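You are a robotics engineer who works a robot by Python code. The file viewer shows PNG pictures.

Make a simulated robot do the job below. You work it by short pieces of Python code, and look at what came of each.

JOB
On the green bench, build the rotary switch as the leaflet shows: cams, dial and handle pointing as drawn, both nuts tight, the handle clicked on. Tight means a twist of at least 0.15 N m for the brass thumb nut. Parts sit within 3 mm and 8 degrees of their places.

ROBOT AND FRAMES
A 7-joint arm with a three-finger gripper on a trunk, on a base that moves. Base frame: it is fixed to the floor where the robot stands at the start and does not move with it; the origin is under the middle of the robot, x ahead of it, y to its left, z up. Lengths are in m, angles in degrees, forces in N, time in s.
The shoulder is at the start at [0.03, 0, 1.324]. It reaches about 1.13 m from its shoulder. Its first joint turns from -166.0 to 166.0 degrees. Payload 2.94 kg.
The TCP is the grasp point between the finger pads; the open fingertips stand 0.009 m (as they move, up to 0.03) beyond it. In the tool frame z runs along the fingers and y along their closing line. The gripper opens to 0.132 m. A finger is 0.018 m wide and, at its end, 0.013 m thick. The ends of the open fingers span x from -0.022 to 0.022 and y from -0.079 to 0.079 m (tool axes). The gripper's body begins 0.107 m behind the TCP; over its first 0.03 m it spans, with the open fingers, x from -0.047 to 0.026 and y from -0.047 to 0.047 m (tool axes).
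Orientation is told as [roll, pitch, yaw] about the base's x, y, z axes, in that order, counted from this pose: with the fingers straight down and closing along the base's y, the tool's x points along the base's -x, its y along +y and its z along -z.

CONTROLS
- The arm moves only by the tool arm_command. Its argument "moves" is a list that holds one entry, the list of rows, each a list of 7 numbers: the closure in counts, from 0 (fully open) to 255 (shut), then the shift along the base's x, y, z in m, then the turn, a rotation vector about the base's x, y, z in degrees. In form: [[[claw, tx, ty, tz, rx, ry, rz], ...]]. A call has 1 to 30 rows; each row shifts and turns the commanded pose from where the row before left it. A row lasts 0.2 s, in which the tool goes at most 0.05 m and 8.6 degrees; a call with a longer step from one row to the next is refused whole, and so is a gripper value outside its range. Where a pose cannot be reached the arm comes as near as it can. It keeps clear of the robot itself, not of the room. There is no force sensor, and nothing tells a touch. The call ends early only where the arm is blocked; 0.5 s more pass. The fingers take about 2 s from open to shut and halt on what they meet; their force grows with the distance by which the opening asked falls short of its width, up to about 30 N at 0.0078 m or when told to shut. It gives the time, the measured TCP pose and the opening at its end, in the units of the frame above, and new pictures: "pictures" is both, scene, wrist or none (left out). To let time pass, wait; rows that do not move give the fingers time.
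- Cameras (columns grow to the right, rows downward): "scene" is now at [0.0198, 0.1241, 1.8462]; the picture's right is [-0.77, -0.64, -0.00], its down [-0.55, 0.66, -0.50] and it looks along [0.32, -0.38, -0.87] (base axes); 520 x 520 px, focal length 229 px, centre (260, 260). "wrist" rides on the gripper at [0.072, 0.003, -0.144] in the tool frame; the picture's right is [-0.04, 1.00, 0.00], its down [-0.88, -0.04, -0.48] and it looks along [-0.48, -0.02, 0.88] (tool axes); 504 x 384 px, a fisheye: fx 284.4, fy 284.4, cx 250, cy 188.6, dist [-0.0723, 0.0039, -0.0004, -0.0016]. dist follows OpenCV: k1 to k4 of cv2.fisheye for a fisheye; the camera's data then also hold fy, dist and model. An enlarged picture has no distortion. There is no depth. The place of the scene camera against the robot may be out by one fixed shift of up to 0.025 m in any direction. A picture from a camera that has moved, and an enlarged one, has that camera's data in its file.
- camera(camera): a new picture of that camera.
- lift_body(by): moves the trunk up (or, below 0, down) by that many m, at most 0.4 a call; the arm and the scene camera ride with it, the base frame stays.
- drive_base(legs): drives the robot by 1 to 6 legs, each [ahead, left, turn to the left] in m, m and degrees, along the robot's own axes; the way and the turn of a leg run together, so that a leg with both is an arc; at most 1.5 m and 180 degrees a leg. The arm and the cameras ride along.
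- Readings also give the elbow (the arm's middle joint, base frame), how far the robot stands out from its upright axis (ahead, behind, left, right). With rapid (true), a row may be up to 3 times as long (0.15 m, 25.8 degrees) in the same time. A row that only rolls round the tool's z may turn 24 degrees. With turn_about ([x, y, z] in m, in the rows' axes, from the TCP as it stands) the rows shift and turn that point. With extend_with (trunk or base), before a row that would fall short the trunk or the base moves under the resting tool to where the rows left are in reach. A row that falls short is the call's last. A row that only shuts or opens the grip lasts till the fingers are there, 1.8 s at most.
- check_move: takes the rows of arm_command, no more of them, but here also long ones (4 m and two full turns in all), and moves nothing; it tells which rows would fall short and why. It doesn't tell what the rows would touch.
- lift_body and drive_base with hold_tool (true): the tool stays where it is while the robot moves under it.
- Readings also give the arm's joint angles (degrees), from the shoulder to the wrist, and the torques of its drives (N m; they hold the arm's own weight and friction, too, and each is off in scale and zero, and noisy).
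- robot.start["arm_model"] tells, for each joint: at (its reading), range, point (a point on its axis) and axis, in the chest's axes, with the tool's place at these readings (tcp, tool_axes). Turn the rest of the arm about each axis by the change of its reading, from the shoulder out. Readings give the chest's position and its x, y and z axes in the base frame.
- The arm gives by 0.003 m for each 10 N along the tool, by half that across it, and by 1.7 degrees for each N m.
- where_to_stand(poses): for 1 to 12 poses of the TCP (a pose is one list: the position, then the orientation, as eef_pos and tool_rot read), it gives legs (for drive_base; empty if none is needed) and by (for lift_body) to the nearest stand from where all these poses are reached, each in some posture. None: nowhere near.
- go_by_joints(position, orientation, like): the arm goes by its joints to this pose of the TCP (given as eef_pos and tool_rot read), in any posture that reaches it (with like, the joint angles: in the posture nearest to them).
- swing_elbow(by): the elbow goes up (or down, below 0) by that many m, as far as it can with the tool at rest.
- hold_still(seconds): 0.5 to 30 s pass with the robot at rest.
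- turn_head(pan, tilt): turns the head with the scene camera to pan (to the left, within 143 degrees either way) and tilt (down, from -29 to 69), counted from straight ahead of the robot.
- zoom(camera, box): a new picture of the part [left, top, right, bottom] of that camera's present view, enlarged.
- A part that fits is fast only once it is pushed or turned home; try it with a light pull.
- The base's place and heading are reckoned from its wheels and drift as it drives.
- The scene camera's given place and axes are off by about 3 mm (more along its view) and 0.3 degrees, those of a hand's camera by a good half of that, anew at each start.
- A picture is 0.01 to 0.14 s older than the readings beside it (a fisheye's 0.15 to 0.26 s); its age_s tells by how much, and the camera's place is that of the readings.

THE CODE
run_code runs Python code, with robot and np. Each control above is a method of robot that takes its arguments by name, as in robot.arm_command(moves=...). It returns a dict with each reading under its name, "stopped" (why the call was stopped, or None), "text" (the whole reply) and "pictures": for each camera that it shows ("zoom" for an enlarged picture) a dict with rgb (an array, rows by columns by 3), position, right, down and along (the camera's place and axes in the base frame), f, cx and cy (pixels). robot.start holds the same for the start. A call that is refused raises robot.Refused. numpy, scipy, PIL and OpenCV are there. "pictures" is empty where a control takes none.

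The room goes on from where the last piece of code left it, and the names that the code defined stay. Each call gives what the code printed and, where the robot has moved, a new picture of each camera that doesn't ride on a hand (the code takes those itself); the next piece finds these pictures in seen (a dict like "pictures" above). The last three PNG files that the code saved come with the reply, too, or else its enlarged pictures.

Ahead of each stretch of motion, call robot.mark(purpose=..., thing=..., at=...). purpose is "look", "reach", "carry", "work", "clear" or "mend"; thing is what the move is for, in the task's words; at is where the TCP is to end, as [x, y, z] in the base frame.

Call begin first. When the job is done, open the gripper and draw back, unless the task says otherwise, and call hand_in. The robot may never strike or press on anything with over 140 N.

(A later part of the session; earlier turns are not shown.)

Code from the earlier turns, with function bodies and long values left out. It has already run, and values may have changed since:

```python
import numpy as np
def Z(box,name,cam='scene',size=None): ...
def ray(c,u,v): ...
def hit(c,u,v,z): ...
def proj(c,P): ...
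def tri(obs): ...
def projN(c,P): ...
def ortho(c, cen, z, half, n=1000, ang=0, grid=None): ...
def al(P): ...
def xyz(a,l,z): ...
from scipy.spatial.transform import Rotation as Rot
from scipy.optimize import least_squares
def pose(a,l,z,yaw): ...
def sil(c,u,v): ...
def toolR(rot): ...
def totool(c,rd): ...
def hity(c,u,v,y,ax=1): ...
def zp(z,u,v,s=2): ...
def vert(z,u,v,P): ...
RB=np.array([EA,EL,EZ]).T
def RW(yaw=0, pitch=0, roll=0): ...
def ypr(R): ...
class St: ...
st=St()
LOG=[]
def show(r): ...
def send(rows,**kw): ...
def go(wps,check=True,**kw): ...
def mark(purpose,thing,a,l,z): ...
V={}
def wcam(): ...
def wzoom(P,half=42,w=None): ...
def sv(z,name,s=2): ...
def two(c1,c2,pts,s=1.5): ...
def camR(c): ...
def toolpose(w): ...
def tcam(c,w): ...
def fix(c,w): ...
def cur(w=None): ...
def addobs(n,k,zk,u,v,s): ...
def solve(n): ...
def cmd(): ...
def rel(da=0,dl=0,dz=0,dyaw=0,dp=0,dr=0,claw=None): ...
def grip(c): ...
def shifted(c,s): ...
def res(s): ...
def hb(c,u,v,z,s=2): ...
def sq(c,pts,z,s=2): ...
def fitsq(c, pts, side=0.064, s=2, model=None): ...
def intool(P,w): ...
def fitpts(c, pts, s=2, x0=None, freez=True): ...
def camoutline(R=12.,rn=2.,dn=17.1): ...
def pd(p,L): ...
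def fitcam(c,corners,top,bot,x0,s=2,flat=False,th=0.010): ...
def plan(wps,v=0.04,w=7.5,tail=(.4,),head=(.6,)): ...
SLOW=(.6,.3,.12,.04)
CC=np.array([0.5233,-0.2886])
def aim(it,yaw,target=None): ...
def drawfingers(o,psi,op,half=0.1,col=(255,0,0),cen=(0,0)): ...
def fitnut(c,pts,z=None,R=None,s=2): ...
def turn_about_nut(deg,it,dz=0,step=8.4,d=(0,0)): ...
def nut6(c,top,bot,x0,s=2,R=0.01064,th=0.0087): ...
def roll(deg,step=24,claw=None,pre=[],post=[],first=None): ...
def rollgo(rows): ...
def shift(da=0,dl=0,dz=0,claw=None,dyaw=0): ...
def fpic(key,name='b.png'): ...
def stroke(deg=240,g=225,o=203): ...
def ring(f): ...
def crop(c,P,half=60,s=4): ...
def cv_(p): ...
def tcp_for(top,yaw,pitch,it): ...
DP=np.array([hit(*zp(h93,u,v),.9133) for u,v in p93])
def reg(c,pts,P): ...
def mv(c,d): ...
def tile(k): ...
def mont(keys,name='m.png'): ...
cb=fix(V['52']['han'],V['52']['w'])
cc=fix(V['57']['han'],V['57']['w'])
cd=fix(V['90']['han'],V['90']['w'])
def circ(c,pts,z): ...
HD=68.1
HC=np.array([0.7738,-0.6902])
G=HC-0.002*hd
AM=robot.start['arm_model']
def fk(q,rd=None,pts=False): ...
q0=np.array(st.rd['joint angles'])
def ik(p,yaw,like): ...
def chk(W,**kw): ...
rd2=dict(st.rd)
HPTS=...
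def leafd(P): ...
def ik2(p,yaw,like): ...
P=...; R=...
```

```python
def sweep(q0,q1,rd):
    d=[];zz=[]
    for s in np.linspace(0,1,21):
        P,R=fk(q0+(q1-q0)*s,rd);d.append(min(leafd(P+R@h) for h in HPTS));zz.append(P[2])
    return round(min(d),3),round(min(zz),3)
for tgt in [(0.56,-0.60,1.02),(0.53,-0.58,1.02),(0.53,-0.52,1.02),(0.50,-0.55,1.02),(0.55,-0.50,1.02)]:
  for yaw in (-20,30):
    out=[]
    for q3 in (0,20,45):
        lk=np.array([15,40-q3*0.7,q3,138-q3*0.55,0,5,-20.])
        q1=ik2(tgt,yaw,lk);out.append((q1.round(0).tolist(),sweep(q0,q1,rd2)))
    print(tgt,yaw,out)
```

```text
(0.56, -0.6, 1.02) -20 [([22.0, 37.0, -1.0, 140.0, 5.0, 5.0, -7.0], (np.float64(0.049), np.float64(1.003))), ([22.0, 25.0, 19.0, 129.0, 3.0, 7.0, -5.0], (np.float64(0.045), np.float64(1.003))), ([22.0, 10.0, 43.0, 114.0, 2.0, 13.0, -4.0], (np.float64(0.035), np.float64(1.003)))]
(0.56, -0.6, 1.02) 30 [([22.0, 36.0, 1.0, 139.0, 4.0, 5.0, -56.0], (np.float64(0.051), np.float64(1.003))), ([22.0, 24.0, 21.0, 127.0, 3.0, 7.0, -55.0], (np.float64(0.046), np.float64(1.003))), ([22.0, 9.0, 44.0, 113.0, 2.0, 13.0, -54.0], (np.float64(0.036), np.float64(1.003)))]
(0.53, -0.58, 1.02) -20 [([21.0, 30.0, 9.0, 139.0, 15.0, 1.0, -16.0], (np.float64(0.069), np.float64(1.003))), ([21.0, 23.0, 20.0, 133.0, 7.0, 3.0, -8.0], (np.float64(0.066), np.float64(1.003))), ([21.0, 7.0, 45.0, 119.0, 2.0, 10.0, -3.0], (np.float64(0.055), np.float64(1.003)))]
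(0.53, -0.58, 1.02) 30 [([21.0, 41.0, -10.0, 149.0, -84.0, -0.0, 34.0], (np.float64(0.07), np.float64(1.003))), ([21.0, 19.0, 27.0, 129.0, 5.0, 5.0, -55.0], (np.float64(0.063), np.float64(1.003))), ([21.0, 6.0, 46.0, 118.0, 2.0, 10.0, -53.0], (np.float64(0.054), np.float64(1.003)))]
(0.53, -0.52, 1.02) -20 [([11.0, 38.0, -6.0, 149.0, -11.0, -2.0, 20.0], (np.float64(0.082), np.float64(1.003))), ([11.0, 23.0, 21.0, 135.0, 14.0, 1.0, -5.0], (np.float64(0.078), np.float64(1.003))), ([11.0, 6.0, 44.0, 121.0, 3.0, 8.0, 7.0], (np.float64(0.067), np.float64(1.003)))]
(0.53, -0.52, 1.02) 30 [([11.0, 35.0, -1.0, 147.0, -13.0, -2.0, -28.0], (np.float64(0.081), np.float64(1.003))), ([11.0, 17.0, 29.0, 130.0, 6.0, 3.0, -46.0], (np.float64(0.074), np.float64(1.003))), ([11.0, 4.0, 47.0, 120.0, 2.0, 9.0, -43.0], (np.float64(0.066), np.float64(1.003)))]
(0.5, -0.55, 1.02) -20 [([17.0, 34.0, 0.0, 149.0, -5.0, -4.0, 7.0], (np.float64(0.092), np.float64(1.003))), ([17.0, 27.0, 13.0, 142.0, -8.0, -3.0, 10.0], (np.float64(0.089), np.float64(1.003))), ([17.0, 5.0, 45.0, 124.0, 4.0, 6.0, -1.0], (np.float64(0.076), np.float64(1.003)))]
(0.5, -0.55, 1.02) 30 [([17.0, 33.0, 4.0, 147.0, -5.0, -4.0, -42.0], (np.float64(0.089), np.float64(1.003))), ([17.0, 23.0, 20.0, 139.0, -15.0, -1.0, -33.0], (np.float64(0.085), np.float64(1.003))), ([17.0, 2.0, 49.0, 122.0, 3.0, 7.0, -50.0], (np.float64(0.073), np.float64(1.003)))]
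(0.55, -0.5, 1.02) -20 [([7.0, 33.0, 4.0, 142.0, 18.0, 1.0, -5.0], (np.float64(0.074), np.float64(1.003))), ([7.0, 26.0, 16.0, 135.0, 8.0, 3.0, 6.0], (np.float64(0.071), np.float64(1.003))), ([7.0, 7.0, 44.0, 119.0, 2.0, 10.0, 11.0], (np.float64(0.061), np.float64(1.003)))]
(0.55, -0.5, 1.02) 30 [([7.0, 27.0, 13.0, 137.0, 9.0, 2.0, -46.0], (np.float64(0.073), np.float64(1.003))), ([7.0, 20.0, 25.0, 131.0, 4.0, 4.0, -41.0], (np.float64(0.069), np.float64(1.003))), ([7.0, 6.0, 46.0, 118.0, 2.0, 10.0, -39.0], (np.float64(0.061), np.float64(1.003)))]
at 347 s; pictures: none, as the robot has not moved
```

```python
def rpy(R):
    R0=np.diag([-1.,1,-1]);return [float(x) for x in Rot.from_matrix(R@R0.T).as_euler('xyz',degrees=True)]
print(rpy(st.R),st.rd['tool_rot'])
tgt=(0.545,-0.58,1.02);lk=ik2(tgt,10,np.array([20,14,35,120,0,9,-30.]));print(lk.round(1),sweep(q0,lk,rd2))
mark('clear','second brass thumb nut',0.5477,-0.3143,1.004)
r=robot.lift_body(by=0.04);print(r['text'])
mark('reach','red handle',G[0],G[1],0.8625)
r=robot.go_by_joints(position=[float(x) for x in xyz(*tgt)],orientation=rpy(RW(10,0,0)),like=[float(x) for x in lk]);print(r['text'])
st.p=xyz(*tgt);st.R=RW(10,0,0);st.yaw=10;st.rd=r;print(al(np.array(r['eef_pos'])))
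W=[(0.62,-0.635,1.0,28,0,0,194),(0.71,-0.675,0.955,50,0,0,190),(G[0]-0.006,G[1],0.908,HD-2,0,0,190),(G[0],G[1],0.888,HD,0,0,190)]
rows,F=chk(W,tail=SLOW)
```

```text
[0.0, 0.0, 128.9] [0.0, 0.3, 128.9]
[ 19.9  13.4  36.1 121.7   2.5   8.6 -32.4] (np.float64(0.052), np.float64(1.003))
clock: 348.1
eef_pos: [0.3787, -0.5064, 1.0031]
tool_rot: [0.0, 0.4, 129.0]
opening: 0.0293
joint angles: [-24.1, 42.2, -7.8, 143.7, 164.3, -1.4, 67.5]
joint torques: [2.14, -33.34, -8.11, -1.0, 0.33, -0.44, -0.02]
elbow: [0.3183, -0.5068, 1.6877]
trunk travel left (down, up): [-0.424, 0.116]
robot x, y, heading: [-0.0226, -0.4994, -23.3]
stands out: [0.457, 0.286, 0.275, 0.27]
chest position: [-0.014, -0.4973, 1.3589]
chest axes: [[0.9187, -0.3949, -0.0037], [0.3949, 0.9187, -0.0023], [0.0044, 0.0007, 1.0]]
head pan, tilt: [0.0, 62.0]
clock: 352.9
eef_pos: [0.2712, -0.7483, 1.0207]
tool_rot: [-0.1, 0.0, -13.2]
opening: 0.0293
joint angles: [19.1, 38.8, -6.8, 145.7, 1.0, 2.1, -30.1]
joint torques: [2.53, -30.95, -7.2, -2.99, 0.54, -0.25, -0.01]
elbow: [0.2234, -0.7089, 1.701]
trunk travel left (down, up): [-0.424, 0.116]
robot x, y, heading: [-0.0225, -0.4994, -23.3]
stands out: [0.429, 0.286, 0.27, 0.27]
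chest position: [-0.0159, -0.4998, 1.3582]
chest axes: [[0.9187, -0.3949, -0.004], [0.3949, 0.9187, 0.0002], [0.0036, -0.0017, 1.0]]
head pan, tilt: [0.0, 62.0]
[ 0.54405623 -0.58095193  1.0207    ]
12 every row is in reach
at 353 s; pictures: scene
```

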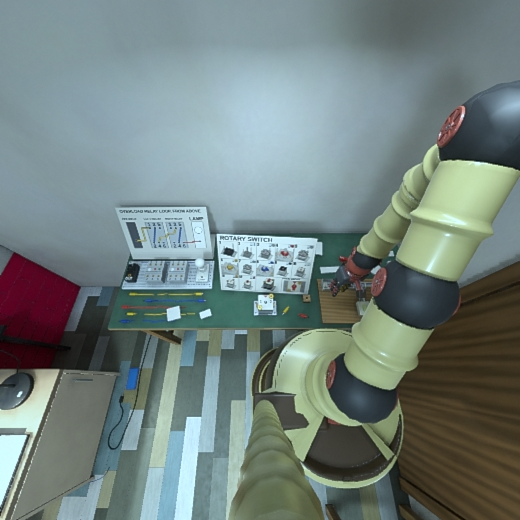

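```python
go(W,tail=SLOW)
w=wcam();g=wzoom((HC[0],HC[1],0.842),42,w);V['107']=dict(w=w,rd=st.rd,g=g);print(cur(w));sv(g,'g.png')
z=robot.zoom(camera='scene',box=[243,283,287,327])['pictures']['zoom'];sv(z,'s.png')
z=robot.zoom(camera='scene',box=[274,260,318,304])['pictures']['zoom'];sv(z,'t.png')
```

```text
t 356.6 meas [ 774.5 -691.5  888.6] [68.  -0.2 -0.1] cmd [ 773.1 -692.1  888. ] [68.1 -0.   0. ] open 0.0336 stopped None
  q [21.7, 66.9, -9.3, 101.4, -0.4, 20.5, -89.3] tq [1.43, -49.24, -13.42, -8.91, 0.21, -0.21, 0.15] chest z 1.3576
(array([ 0.77492155, -0.69062621,  0.88698539]), array([ 6.78796078e+01, -2.84822539e-01, -4.30040759e-02]))
at 357 s; pictures: scene, g.png, s.png, t.png
```

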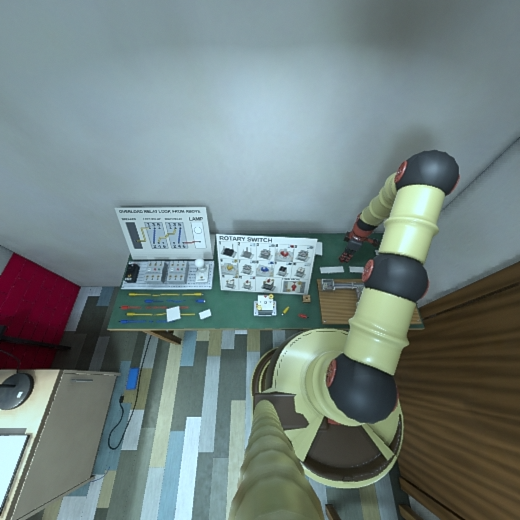

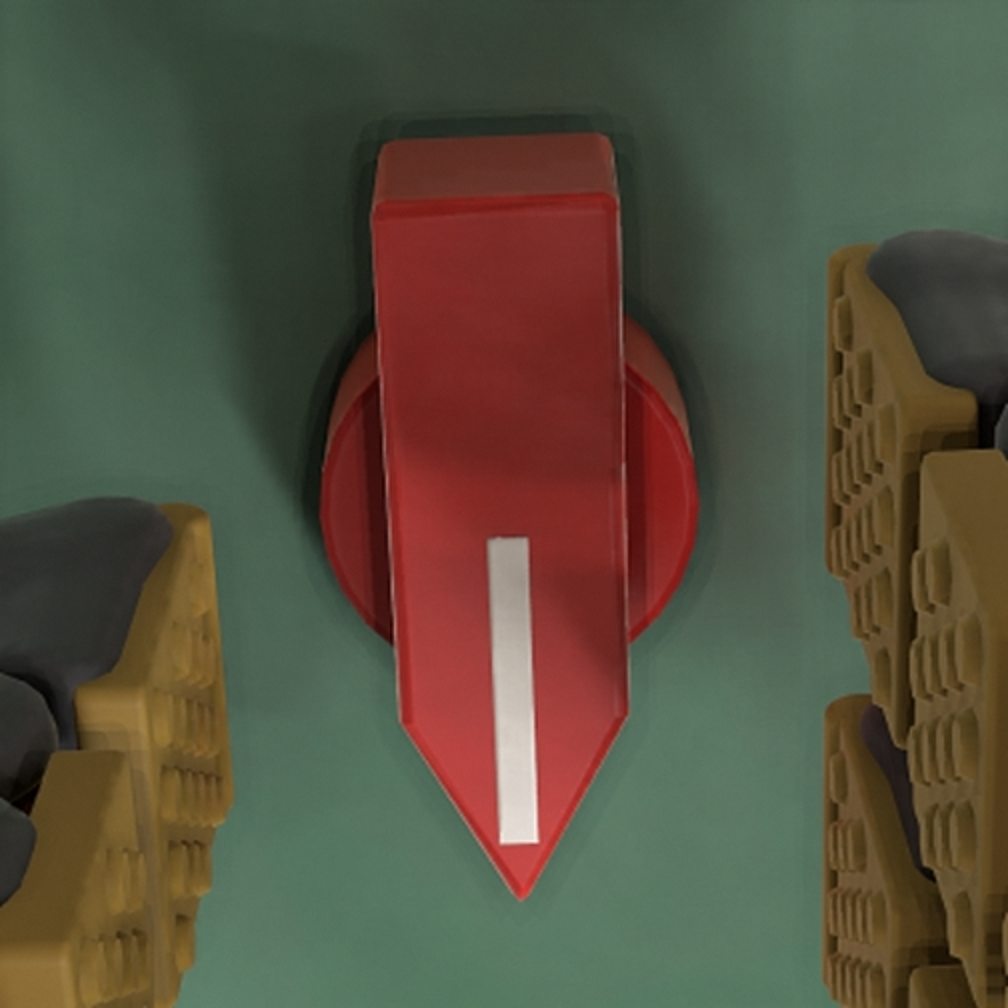

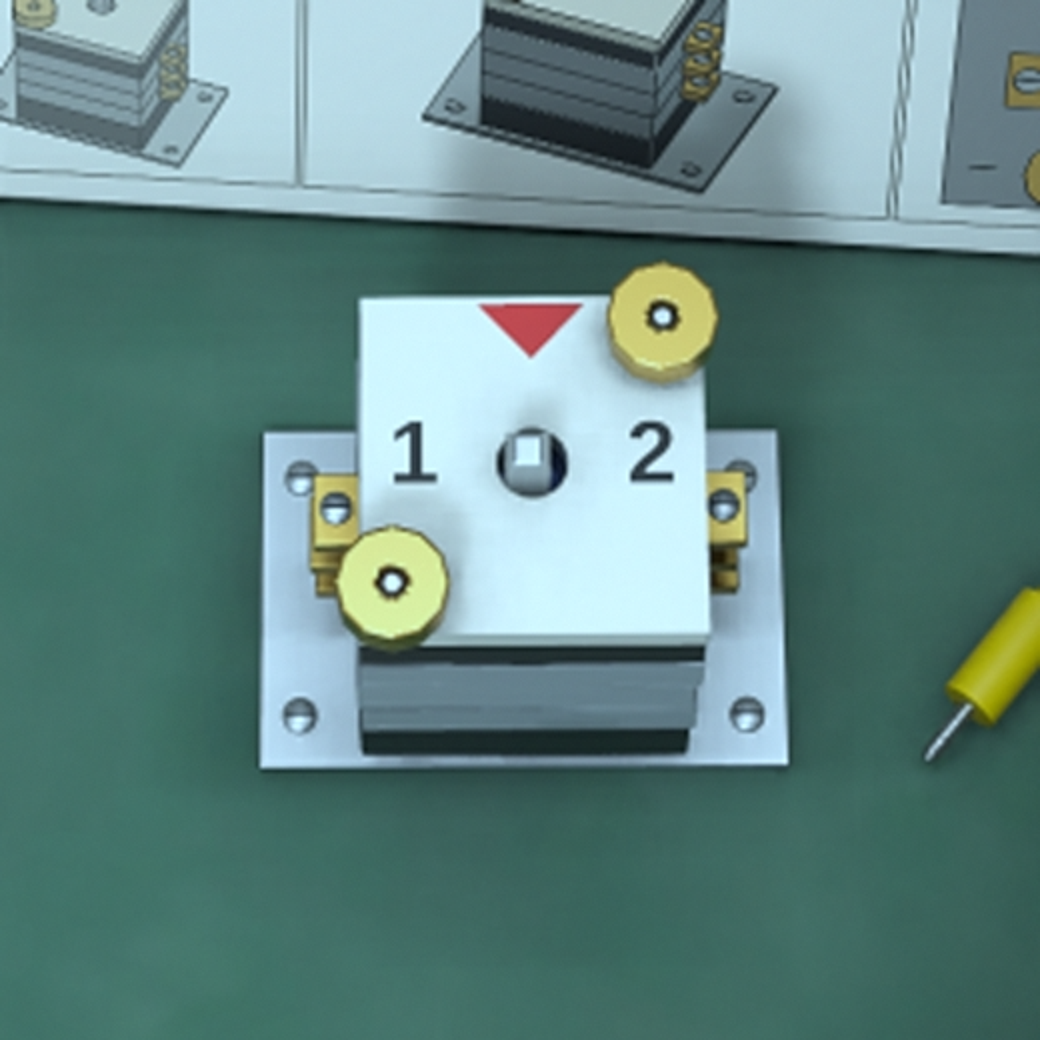

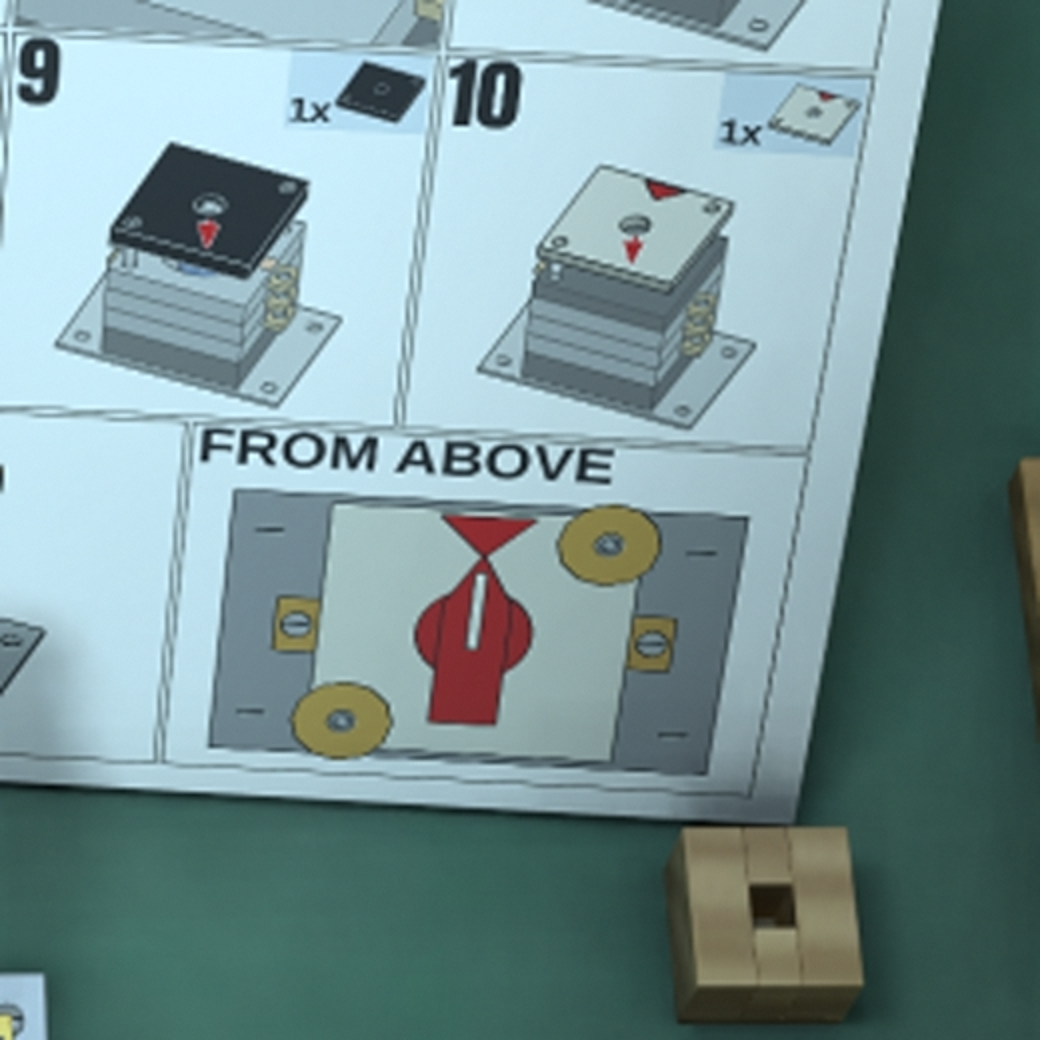

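```python
w=V['107']['w'];ce=fix(V['107']['g'],w)
E={'s_in_front':(528,536),'s_in_back':(487,537),'s_tip_front':(539,843),'s_tip_back':(500,844),'tail_front':(619,197),'tail_back':(370,208),'sh_front':(630,716),'sh_back':(399,720),'tip':(522,903)}
for k in E:
    o=[x for x in F_[k]] if 'F_' in globals() else None
FF={'s_in_front':[(cb,548,467),(cc,532,572),(cd,908,703)],'s_in_back':[(cb,571,478),(cc,520,601),(cd,892,716)],'s_tip_front':[(cb,574,233),(cc,804,700),(cd,942,751)],'s_tip_back':[(cb,599,246),(cc,794,730),(cd,927,763)]}
for k in FF:
    for o in FF[k]:
        P,e=tri([zp(ce,*E[k]),zp(*o)]);print(k,(al(P)*1000).round(1),e,end=' | ')
    print()
for zt in (0.850,0.8515):
    Q={k:hb(ce,*E[k],zt)[:2] for k in E};print(zt,Q)
    si=(Q['s_in_front']+Q['s_in_back'])/2;stp=(Q['s_tip_front']+Q['s_tip_back'])/2;tl=(Q['tail_front']+Q['tail_back'])/2
    print(' stripe',np.linalg.norm(stp-si),np.degrees(np.arctan2(*(stp-si)[::-1])),'len',np.linalg.norm(Q['tip']-tl),np.degrees(np.arctan2(*(Q['tip']-tl)[::-1])),'width',np.linalg.norm(Q['sh_front']-Q['sh_back']),np.linalg.norm(Q['tail_front']-Q['tail_back']))
HUB=[(378,372),(345,412),(324,475),(321,520),(335,575),(360,612),(390,643),(626,367),(662,401),(690,457),(699,515),(686,575),(660,612),(632,641)]
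for z in (0.833,0.835,0.837): print(z,circ(ce,HUB,z),hb(ce,381,141,z),hb(ce,609,132,z))
```

```text
s_in_front [ 773.3 -694.6  855.7] [0.0007, 0.0007] | s_in_front [ 772.7 -692.5  850. ] [0.0014, 0.0014] | s_in_front [ 772.4 -692.9  851.6] [0.0014, 0.0014] | 
s_in_back [ 775.4 -695.5  855.8] [0.0006, 0.0006] | s_in_back [ 774.9 -693.4  850. ] [0.0014, 0.0014] | s_in_back [ 774.6 -693.8  851.5] [0.0014, 0.0014] | 
s_tip_front [ 780.7 -676.4  855.6] [0.0007, 0.0007] | s_tip_front [ 780.2 -674.   850.2] [0.0015, 0.0015] | s_tip_front [ 780.  -674.4  851.6] [0.0014, 0.0014] | 
s_tip_back [ 782.9 -677.3  855.7] [0.0007, 0.0007] | s_tip_back [ 782.5 -674.8  850. ] [0.0015, 0.0015] | s_tip_back [ 782.3 -675.4  851.6] [0.0014, 0.0014] | 
0.85 {'s_in_front': array([ 774. , -691.9]), 's_in_back': array([ 776.2, -692.8]), 's_tip_front': array([ 781.7, -673.2]), 's_tip_back': array([ 783.9, -674.1]), 'tail_front': array([ 761. , -708.2]), 'tail_back': array([ 774. , -713.4]), 'sh_front': array([ 773.1, -678.7]), 'sh_back': array([ 786. , -684.3]), 'tip': array([ 784.4, -669.8])}
 stripe 20.223253941935063 67.61986494804042 len 44.346476748440786 67.59878223851248 width 14.063072210580389 14.001428498549684
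0.8515 {'s_in_front': array([ 773.8, -692.4]), 's_in_back': array([ 776. , -693.3]), 's_tip_front': array([ 781.4, -673.8]), 's_tip_back': array([ 783.6, -674.8]), 'tail_front': array([ 760.9, -708.6]), 'tail_back': array([ 773.8, -713.8]), 'sh_front': array([ 772.9, -679.3]), 'sh_back': array([ 785.7, -684.9]), 'tip': array([ 784.1, -670.5])}
 stripe 20.046508424162017 67.7209156007855 len 44.011958602180016 67.63048642345093 width 13.971399357258456 13.908630414242758
0.833 (array([ 776.91, -688.03,   12.16]), np.float64(0.19)) [ 774.2 -712.9  833. ] [ 761.3 -707.6  833. ]
0.835 (array([ 776.6 , -688.71,   12.04]), np.float64(0.19)) [ 773.9 -713.3  835. ] [ 761.2 -708.1  835. ]
0.837 (array([ 776.3 , -689.39,   11.92]), np.float64(0.18)) [ 773.6 -713.8  837. ] [ 761.  -708.6  837. ]
at 357 s; pictures: none, as the robot has not moved
```

```python
mark('reach','red handle',0.7739,-0.6922,0.863)
go([(0.7739,-0.6922,0.863,67.8,0,0,205)],v=0.018,tail=(.5,.15))
grip(255)
w=wcam();g=wzoom((0.7765,-0.6889,0.8515),42,w);V['108']=dict(w=w,rd=st.rd,g=g);print(cur(w));sv(g,'g.png')
```

```text
t 357.6 meas [ 775.2 -692.4  862.3] [68.  -0.2  0. ] cmd [ 773.9 -692.2  863. ] [67.8 -0.   0. ] open 0.0255 stopped None
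  q [21.7, 69.4, -8.5, 99.2, -0.3, 19.5, -89.4] tq [1.52, -49.29, -13.06, -8.2, 0.22, -0.24, 0.03] chest z 1.3576
t 358.8 meas [ 774.5 -694.4  861.4] [67.9 -0.1  0.1] cmd [ 773.9 -692.2  863. ] [67.8 -0.   0. ] open 0.0141 stopped None
  q [21.8, 69.6, -8.5, 99.0, -0.2, 19.7, -89.6] tq [1.6, -50.39, -13.67, -7.66, 0.22, -0.37, -0.02] chest z 1.3576
(array([ 0.77538418, -0.69341359,  0.86201701]), array([ 6.78148417e+01, -1.76434578e-01,  2.58347551e-02]))
at 359 s; pictures: scene, g.png
```

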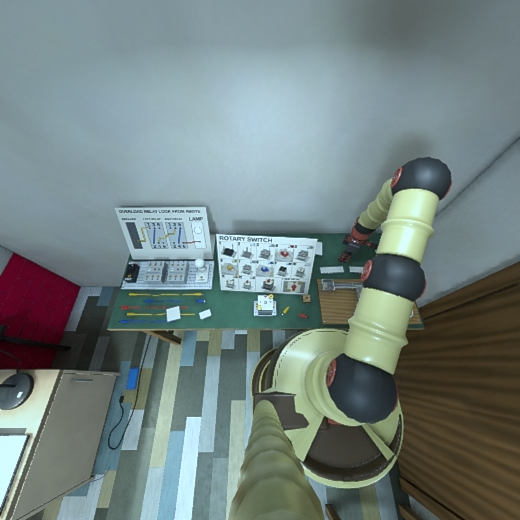

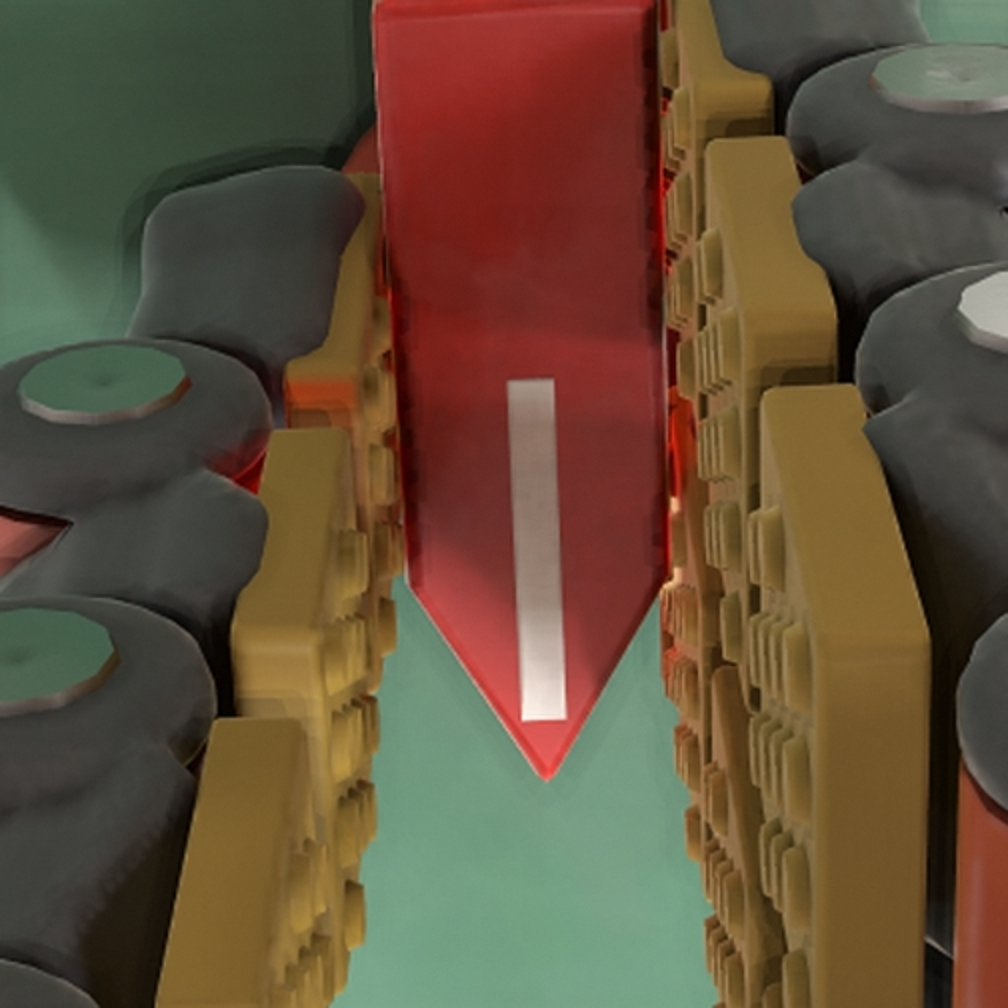

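```python
def hpic(key,name='g.png'):
    w=wcam();f=robot.zoom(camera='wrist',box=[203,105,303,205])['pictures']['zoom'];V[key]=dict(w=w,rd=st.rd,f=f);print(cur(w)[0]*1000,cur(w)[1])
    if name: sv(f,name)
    return f
hpic('109')
hc=np.array([776.52,-688.88]);an=np.radians(67.65);Rh=np.array([[np.cos(an),np.sin(an)],[-np.sin(an),np.cos(an)]])
HM={k:np.r_[Rh@(al(hit(*zp(ce,*E[k]),0.8515))[:2]*1000-hc),0] for k in E}
for k in HM: print(k,HM[k].round(2))
```

```text
[ 775.38417518 -693.41358752  862.0170138 ] [ 6.78148417e+01 -1.76434578e-01  2.58347551e-02]
s_in_front [-4.3   1.22  0.  ]
s_in_back [-4.33 -1.18  0.  ]
s_tip_front [15.77  1.21  0.  ]
s_tip_back [15.74 -1.19  0.  ]
tail_front [-24.16   6.97   0.  ]
tail_back [-24.08  -6.93   0.  ]
sh_front [7.45 6.96 0.  ]
sh_back [ 7.18 -6.95  0.  ]
tip [19.88  0.02  0.  ]
at 359 s; pictures: g.png
```

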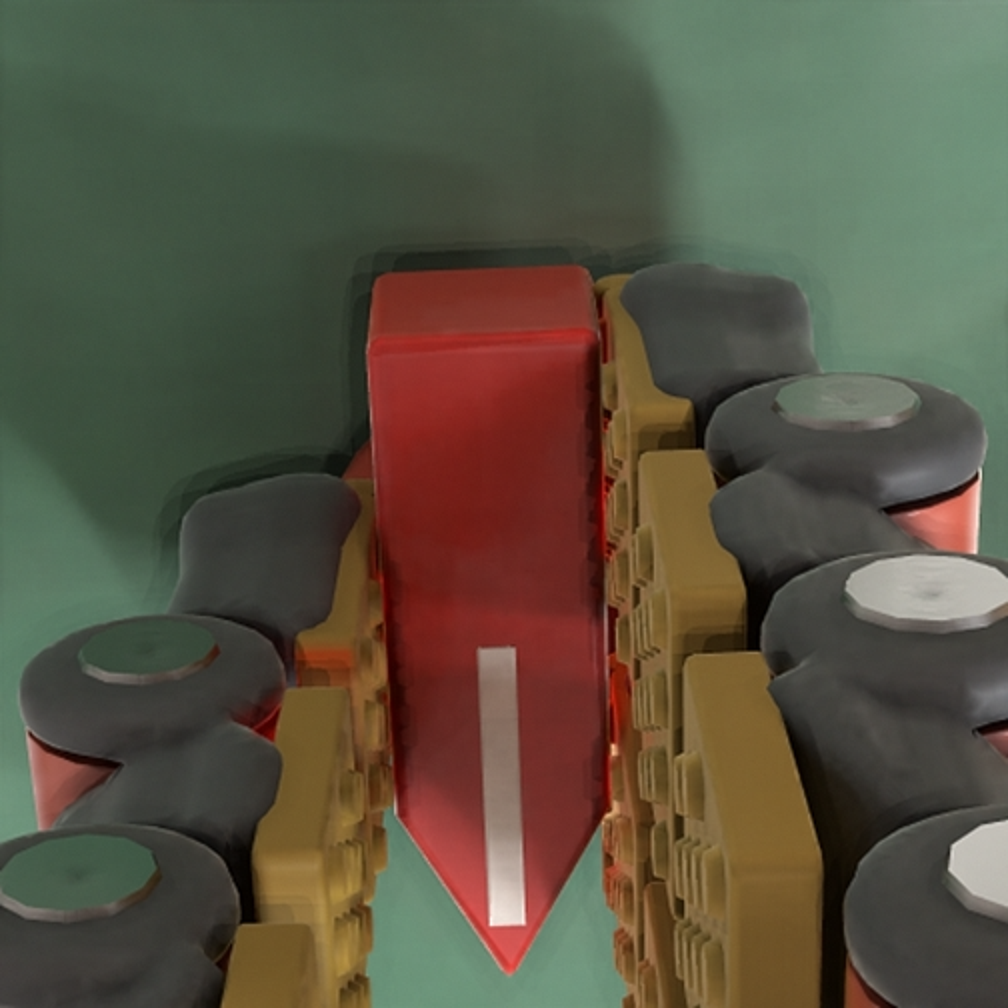

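```python
HM['tb_front']=np.r_[Rh@(al(hit(*zp(ce,609,132),0.8355))[:2]*1000-hc),-16];HM['tb_back']=np.r_[Rh@(al(hit(*zp(ce,381,141),0.8355))[:2]*1000-hc),-16]
def hfit(c,obs,x0,six=False):
    M=np.array([HM[k] for k in obs]);uv=np.array([zp(c,*obs[k])[1:] for k in obs])
    def Rm(x): return (Rot.from_rotvec([x[4],x[5],0],degrees=True).as_matrix() if six else np.eye(3))@Rot.from_euler('z',x[3],degrees=True).as_matrix()
    def rs(x): return np.ravel(projN(c,((M@Rm(x).T+x[:3])/1000)@RB.T)-uv)
    o=least_squares(rs,np.r_[x0,0,0] if six else np.array(x0,float));x=o.x;R=Rm(x)
    print('top',x[:3].round(2),'dir',round(x[3],2),'lean',np.degrees(R[:2,2]).round(2),'bottom',(x[:3]-28*R[:,2]).round(2),'rms',np.sqrt((o.fun**2).mean()).round(2));return x,R
OB={'s_in_front':(515,646),'s_in_back':(477,648),'s_tip_front':(526,925),'s_tip_back':(490,926),'tail_front':(600,333),'tail_back':(366,343),'sh_front':(610,810),'sh_back':(396,816),'tip':(510,977),'tb_front':(588,265),'tb_back':(376,274)}
w=V['109']['w'];c=fix(V['109']['f'],w)
x,R=hfit(c,OB,[776,-689,851,68]);x6,R6=hfit(c,OB,[776,-689,851,68],True)
IT=intool(x[:3]/1000,w);print(IT,'dir in tool',x[3]-cur(w)[1][0])
H=tcp_for((CC[0],CC[1],0.9235+0.028+0.008),0,0,IT)+[0,0,0.0005];print(H)
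W=[(0.7725,-0.692,0.893,67,0,0,255),(0.71,-0.675,0.96,52,0,0,255),(0.59,-0.59,1.0,30,0,0,255),(0.545,-0.43,1.003,12,0,0,255),(H[0],H[1]-0.015,0.988,1,0,0,255),(H[0],H[1],H[2],0,0,0,255)]
rows,F=chk(W,tail=SLOW)
print([round(min(leafd(RB@q[:3]+RW(*q[3:6])@h) for h in HPTS),3) for q in F])
```

```text
top [ 776.26 -691.38  851.27] dir 67.85 lean [0. 0.] bottom [ 776.26 -691.38  823.27] rms 0.49
top [ 776.28 -691.33  851.11] dir 67.83 lean [-0.25 -0.34] bottom [ 776.4  -691.17  823.11] rms 0.43
[-2.24740917 -0.04727666 10.74235688] dir in tool 0.03514054699085989
[ 0.52105259 -0.28855272  0.97074236]
19 every row is in reach
[np.float64(0.128), np.float64(0.124), np.float64(0.115), np.float64(0.104), np.float64(0.098), np.float64(0.098), np.float64(0.094), np.float64(0.09), np.float64(0.091), np.float64(0.098), np.float64(0.103), np.float64(0.108), np.float64(0.114), np.float64(0.118), np.float64(0.119), np.float64(0.116), np.float64(0.111), np.float64(0.109), np.float64(0.108)]
at 359 s; pictures: scene
```

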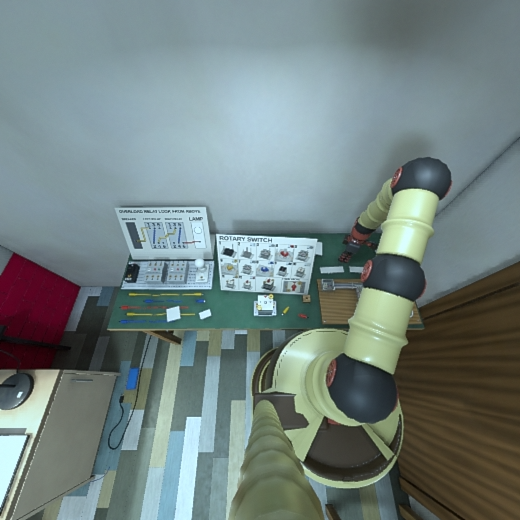

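```python
h95=fix(V['95']['h'],V['95']['w'])
Q=np.array([hb(h95,*p,.9235)[:2] for p in [(489,533),(565,502),(597,570),(521,603)]]);print(Q,[round(np.degrees(np.arctan2(*(Q[(i+1)%4]-Q[i])[::-1]))%90,1) for i in range(4)])
mark('carry','red handle onto the spindle',H[0],H[1],0.953)
go(W,tail=SLOW)
hpic('110');w=V['110']['w'];V['110']['h']=wzoom((0.515,-0.289,0.918),70,w);sv(V['110']['h'],'h.png')
```

```text
[[ 520.2 -290.7]
 [ 520.5 -285.5]
 [ 525.6 -285.5]
 [ 525.5 -290.8]] [np.float64(86.7), np.float64(0.0), np.float64(88.9), np.float64(88.9)]
t 363.3 meas [ 521.5 -286.3  970.6] [ 0.2  0.1 -0.1] cmd [ 521.1 -288.6  970.7] [-0. -0.  0.] open 0.0141 stopped None
  q [-29.7, 29.3, 23.1, 127.3, 25.2, -0.1, 4.3] tq [1.25, -32.03, -10.11, -1.01, 0.17, -0.43, 0.11] chest z 1.3551
[ 520.53611989 -287.22152093  969.86763801] [0.17597483 0.10085764 0.03095541]
at 363 s; pictures: scene, g.png, h.png
```

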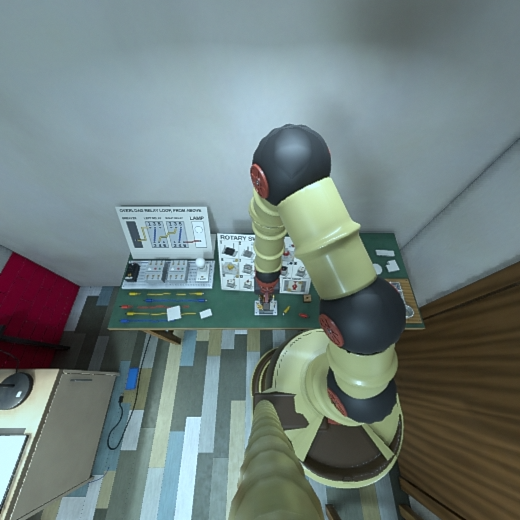

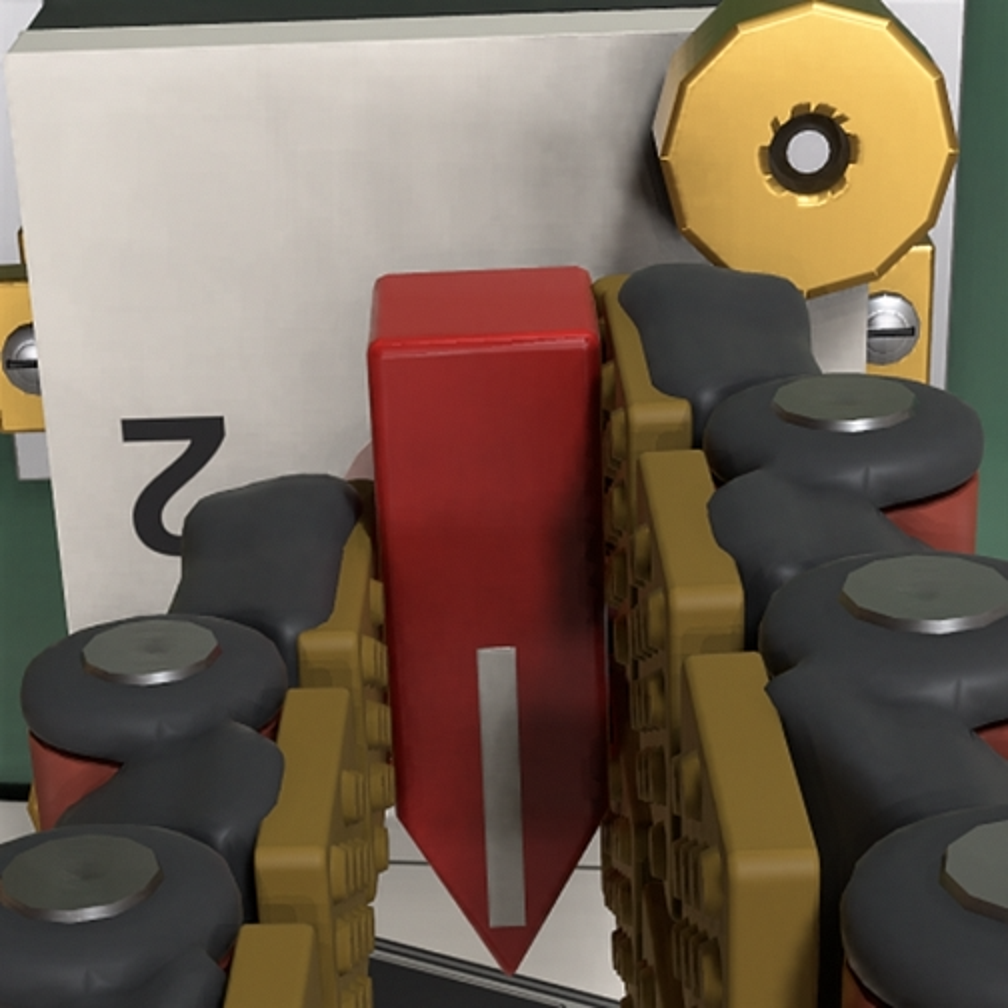

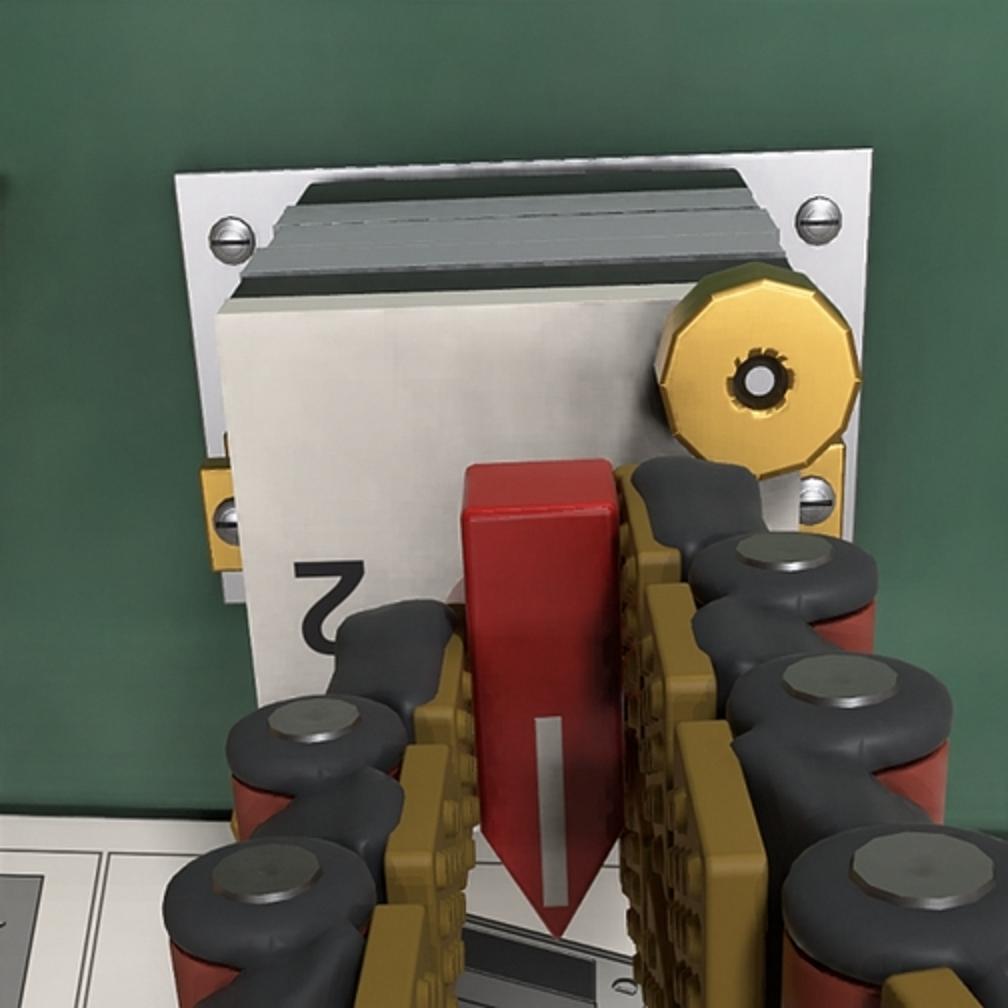

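```python
w=V['110']['w'];c=fix(V['110']['f'],w)
nf=fitnut(c,[(884,18),(938,77),(959,154),(933,233),(877,284),(807,297),(682,233),(660,155),(684,78),(742,19)],R=0.01048)
Pref=np.array([xyz(0.4980,-0.2650,0.923),DP[2],DP[3]])
d=reg(c,[(808.5,151),(224,416),(120,418)],Pref);c2=mv(c,d)
x,R=hfit(c2,OB,[523,-288,959,0]);x6,R6=hfit(c2,OB,[523,-288,959,0],True)
print('spindle 522.5 -289.9')
print('alt: nut-based', (nf[:3]*1000).round(2), hfit(c,OB,[523,-288,959,0])[0][:3]-(nf[:3]*1000-np.array([498.04,-264.93,923.74])))
print('dial edges',hb(c2,5,53,.9133),hb(c2,680,32,.9133),hb(c2,66,625,.9133))
```

```text
nut [ 497.82 -264.18] z 923.18 R 10.48 vertex ang 28.6 res 0.32
cam shift [ 0.54 -0.74  0.37] res 0.22
top [ 523.3  -287.99  959.61] dir 0.21 lean [0. 0.] bottom [ 523.3  -287.99  931.61] rms 0.59
top [ 523.38 -287.99  959.35] dir 0.19 lean [-0.68  0.1 ] bottom [ 523.72 -288.04  931.35] rms 0.43
spindle 522.5 -289.9
top [ 522.76 -287.25  959.24] dir 0.21 lean [0. 0.] bottom [ 522.76 -287.25  931.24] rms 0.59
alt: nut-based [ 497.82 -264.18  923.18] [ 522.97487205 -287.99923714  959.79944742]
dial edges [ 491.2 -322.4  913.3] [ 491.7 -273.3  913.3] [ 536.6 -323.   913.3]
at 363 s; pictures: none, as the robot has not moved
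```

```python
send([shift(-0.0005,-0.0012,-0.003,dyaw=-0.6),shift(-0.0002,-0.0006,-0.003,dyaw=-0.3),shift(0,0,-0.0007)]);st.yaw=-0.9
hpic('111')
```

```text
t 364.9 meas [ 520.4 -290.6  964. ] [-0.8 -0.1 -0.4] cmd [ 520.4 -290.4  964. ] [-0.9 -0.   0. ] open 0.0141 stopped None
  q [-29.2, 28.9, 25.6, 125.8, 25.2, -0.4, 4.7] tq [1.33, -31.42, -8.94, -0.57, 0.45, -0.31, 0.0] chest z 1.3552
[ 520.32397869 -292.61221485  964.72246735] [-0.87975314 -0.03092359 -0.2740362 ]
at 365 s; pictures: scene, g.png
```

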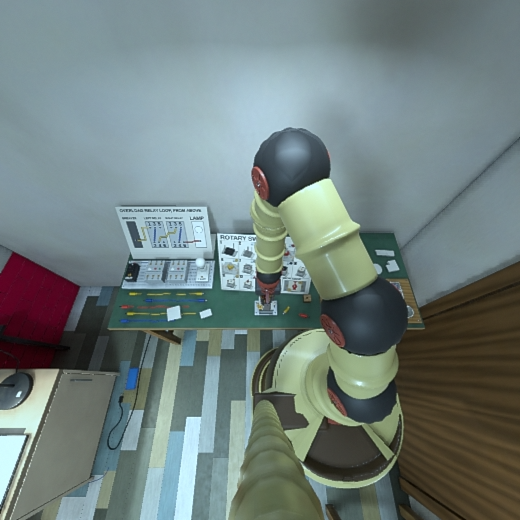

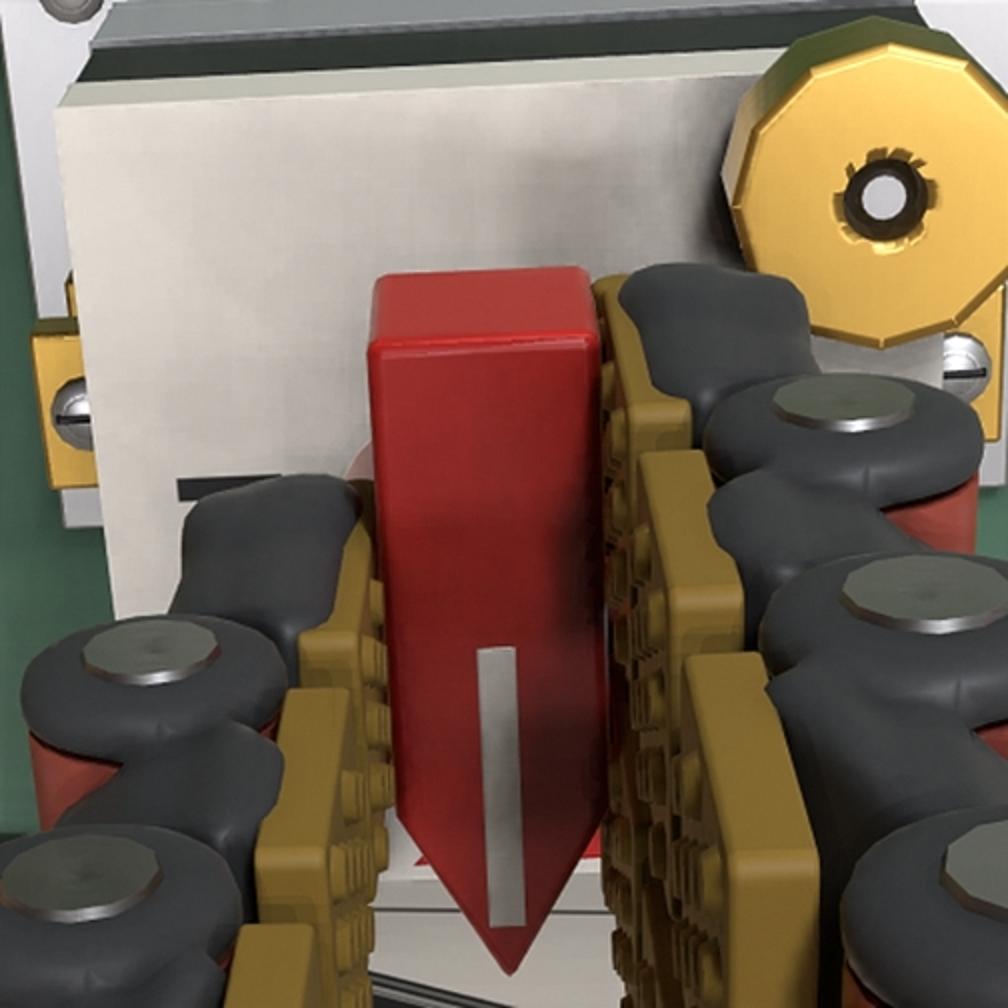

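```python
FRc=hit(*zp(c2,5,53),.9133)
def hoff(key,tip,corner,two=None):
    w=V[key]['w'];c=fix(V[key]['f'],w)
    pts=[tip,corner];P=[Pref[0],FRc]
    if two: pts.append(two);P.append(DP[3])
    d=reg(c,pts,np.array(P));return mv(c,d)
c3=hoff('111',(883,197),(55,107),(177,479))
x,R=hfit(c3,OB,[523,-288,953,0])
```

```text
cam shift [-1.11  0.11 -1.83] res 0.18
top [ 521.43 -292.65  952.22] dir -0.78 lean [0. 0.] bottom [ 521.43 -292.65  924.22] rms 0.58
at 365 s; pictures: none, as the robot has not moved
```

```python
send([shift(0.0007,0.0017,0.0004),shift(0.0003,0.0008,0),shift(0,0,0)])
hpic('112')
```

```text
t 365.7 meas [ 521.  -289.3  964.6] [-0.8 -0.1 -0.4] cmd [ 521.4 -287.9  964.4] [-0.9 -0.   0. ] open 0.0141 stopped None
  q [-29.5, 29.6, 24.6, 126.1, 25.4, -0.4, 4.8] tq [1.34, -32.59, -9.59, -2.71, 0.3, -0.31, 0.01] chest z 1.3551
[ 520.48089323 -288.91774168  964.94681279] [-0.77853085 -0.09190413 -0.29246133]
at 366 s; pictures: scene, g.png
```

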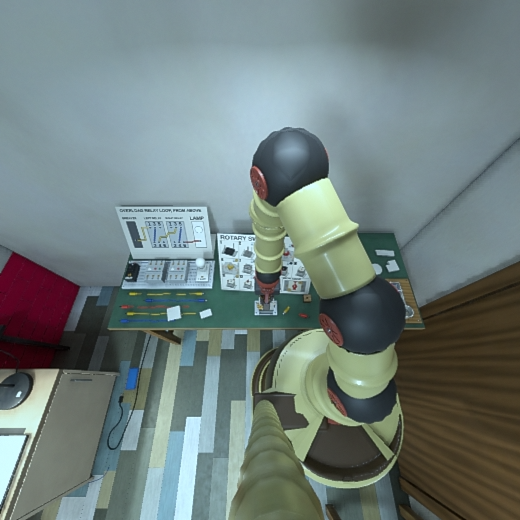

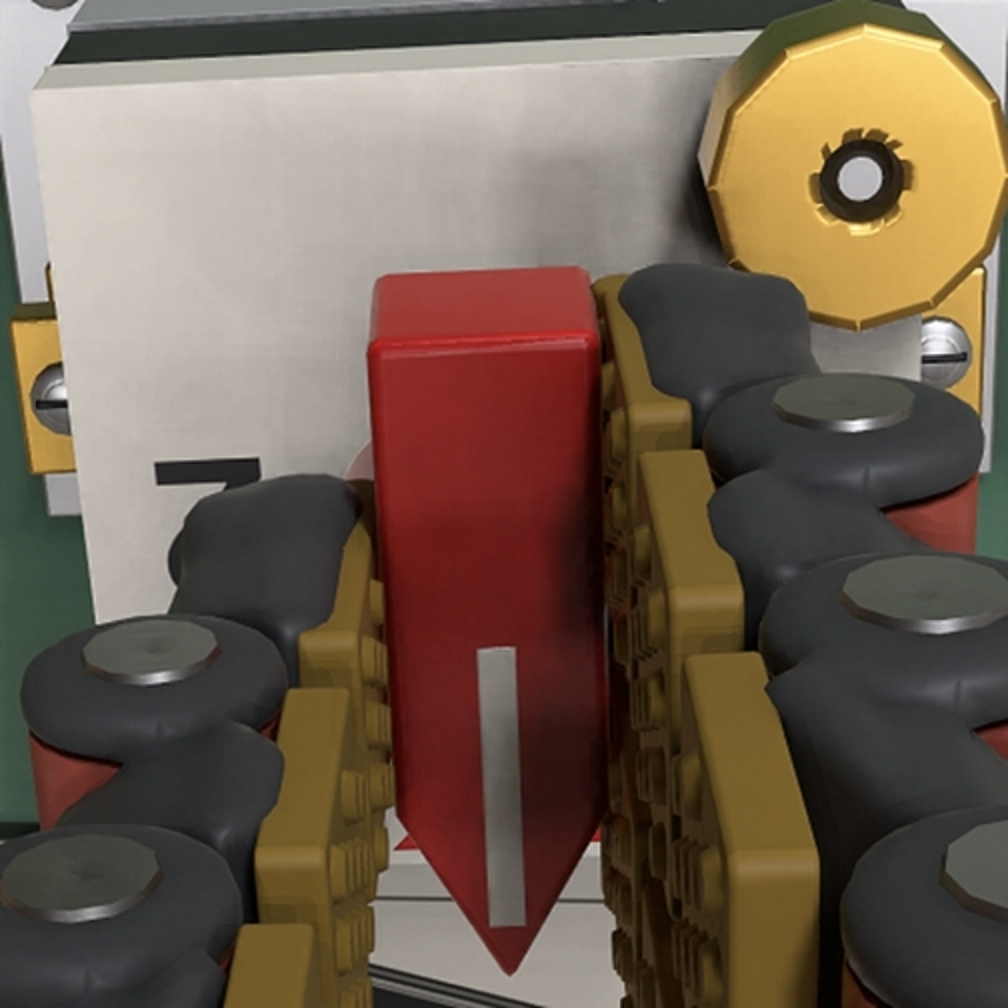

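```python
c3=hoff('112',(859.5,179),(32,90),(154,462))
x,R=hfit(c3,OB,[523,-288,953,0])
```

```text
cam shift [-0.02 -1.96 -1.58] res 0.15
top [ 522.67 -291.02  952.66] dir -0.68 lean [0. 0.] bottom [ 522.67 -291.02  924.66] rms 0.56
at 366 s; pictures: none, as the robot has not moved
```

```python
send([shift(0,0.0005,-0.001),shift(0,0,-0.002),shift(0,0,-0.002),shift(0,0,-0.0015),shift(0,0,-0.0005)])
hpic('113')
```

```text
t 366.8 meas [ 521.  -287.6  957.2] [-0.8 -0.1 -0.4] cmd [ 521.4 -287.4  957.4] [-0.9 -0.   0. ] open 0.0141 stopped None
  q [-29.6, 29.1, 27.0, 124.2, 25.3, -0.5, 5.0] tq [1.08, -33.0, -9.83, -2.54, 0.18, -0.4, 0.18] chest z 1.3551
[ 521.70428143 -289.45626312  957.19334981] [-0.83403976 -0.21767822 -0.35497357]
at 367 s; pictures: scene, g.png
```

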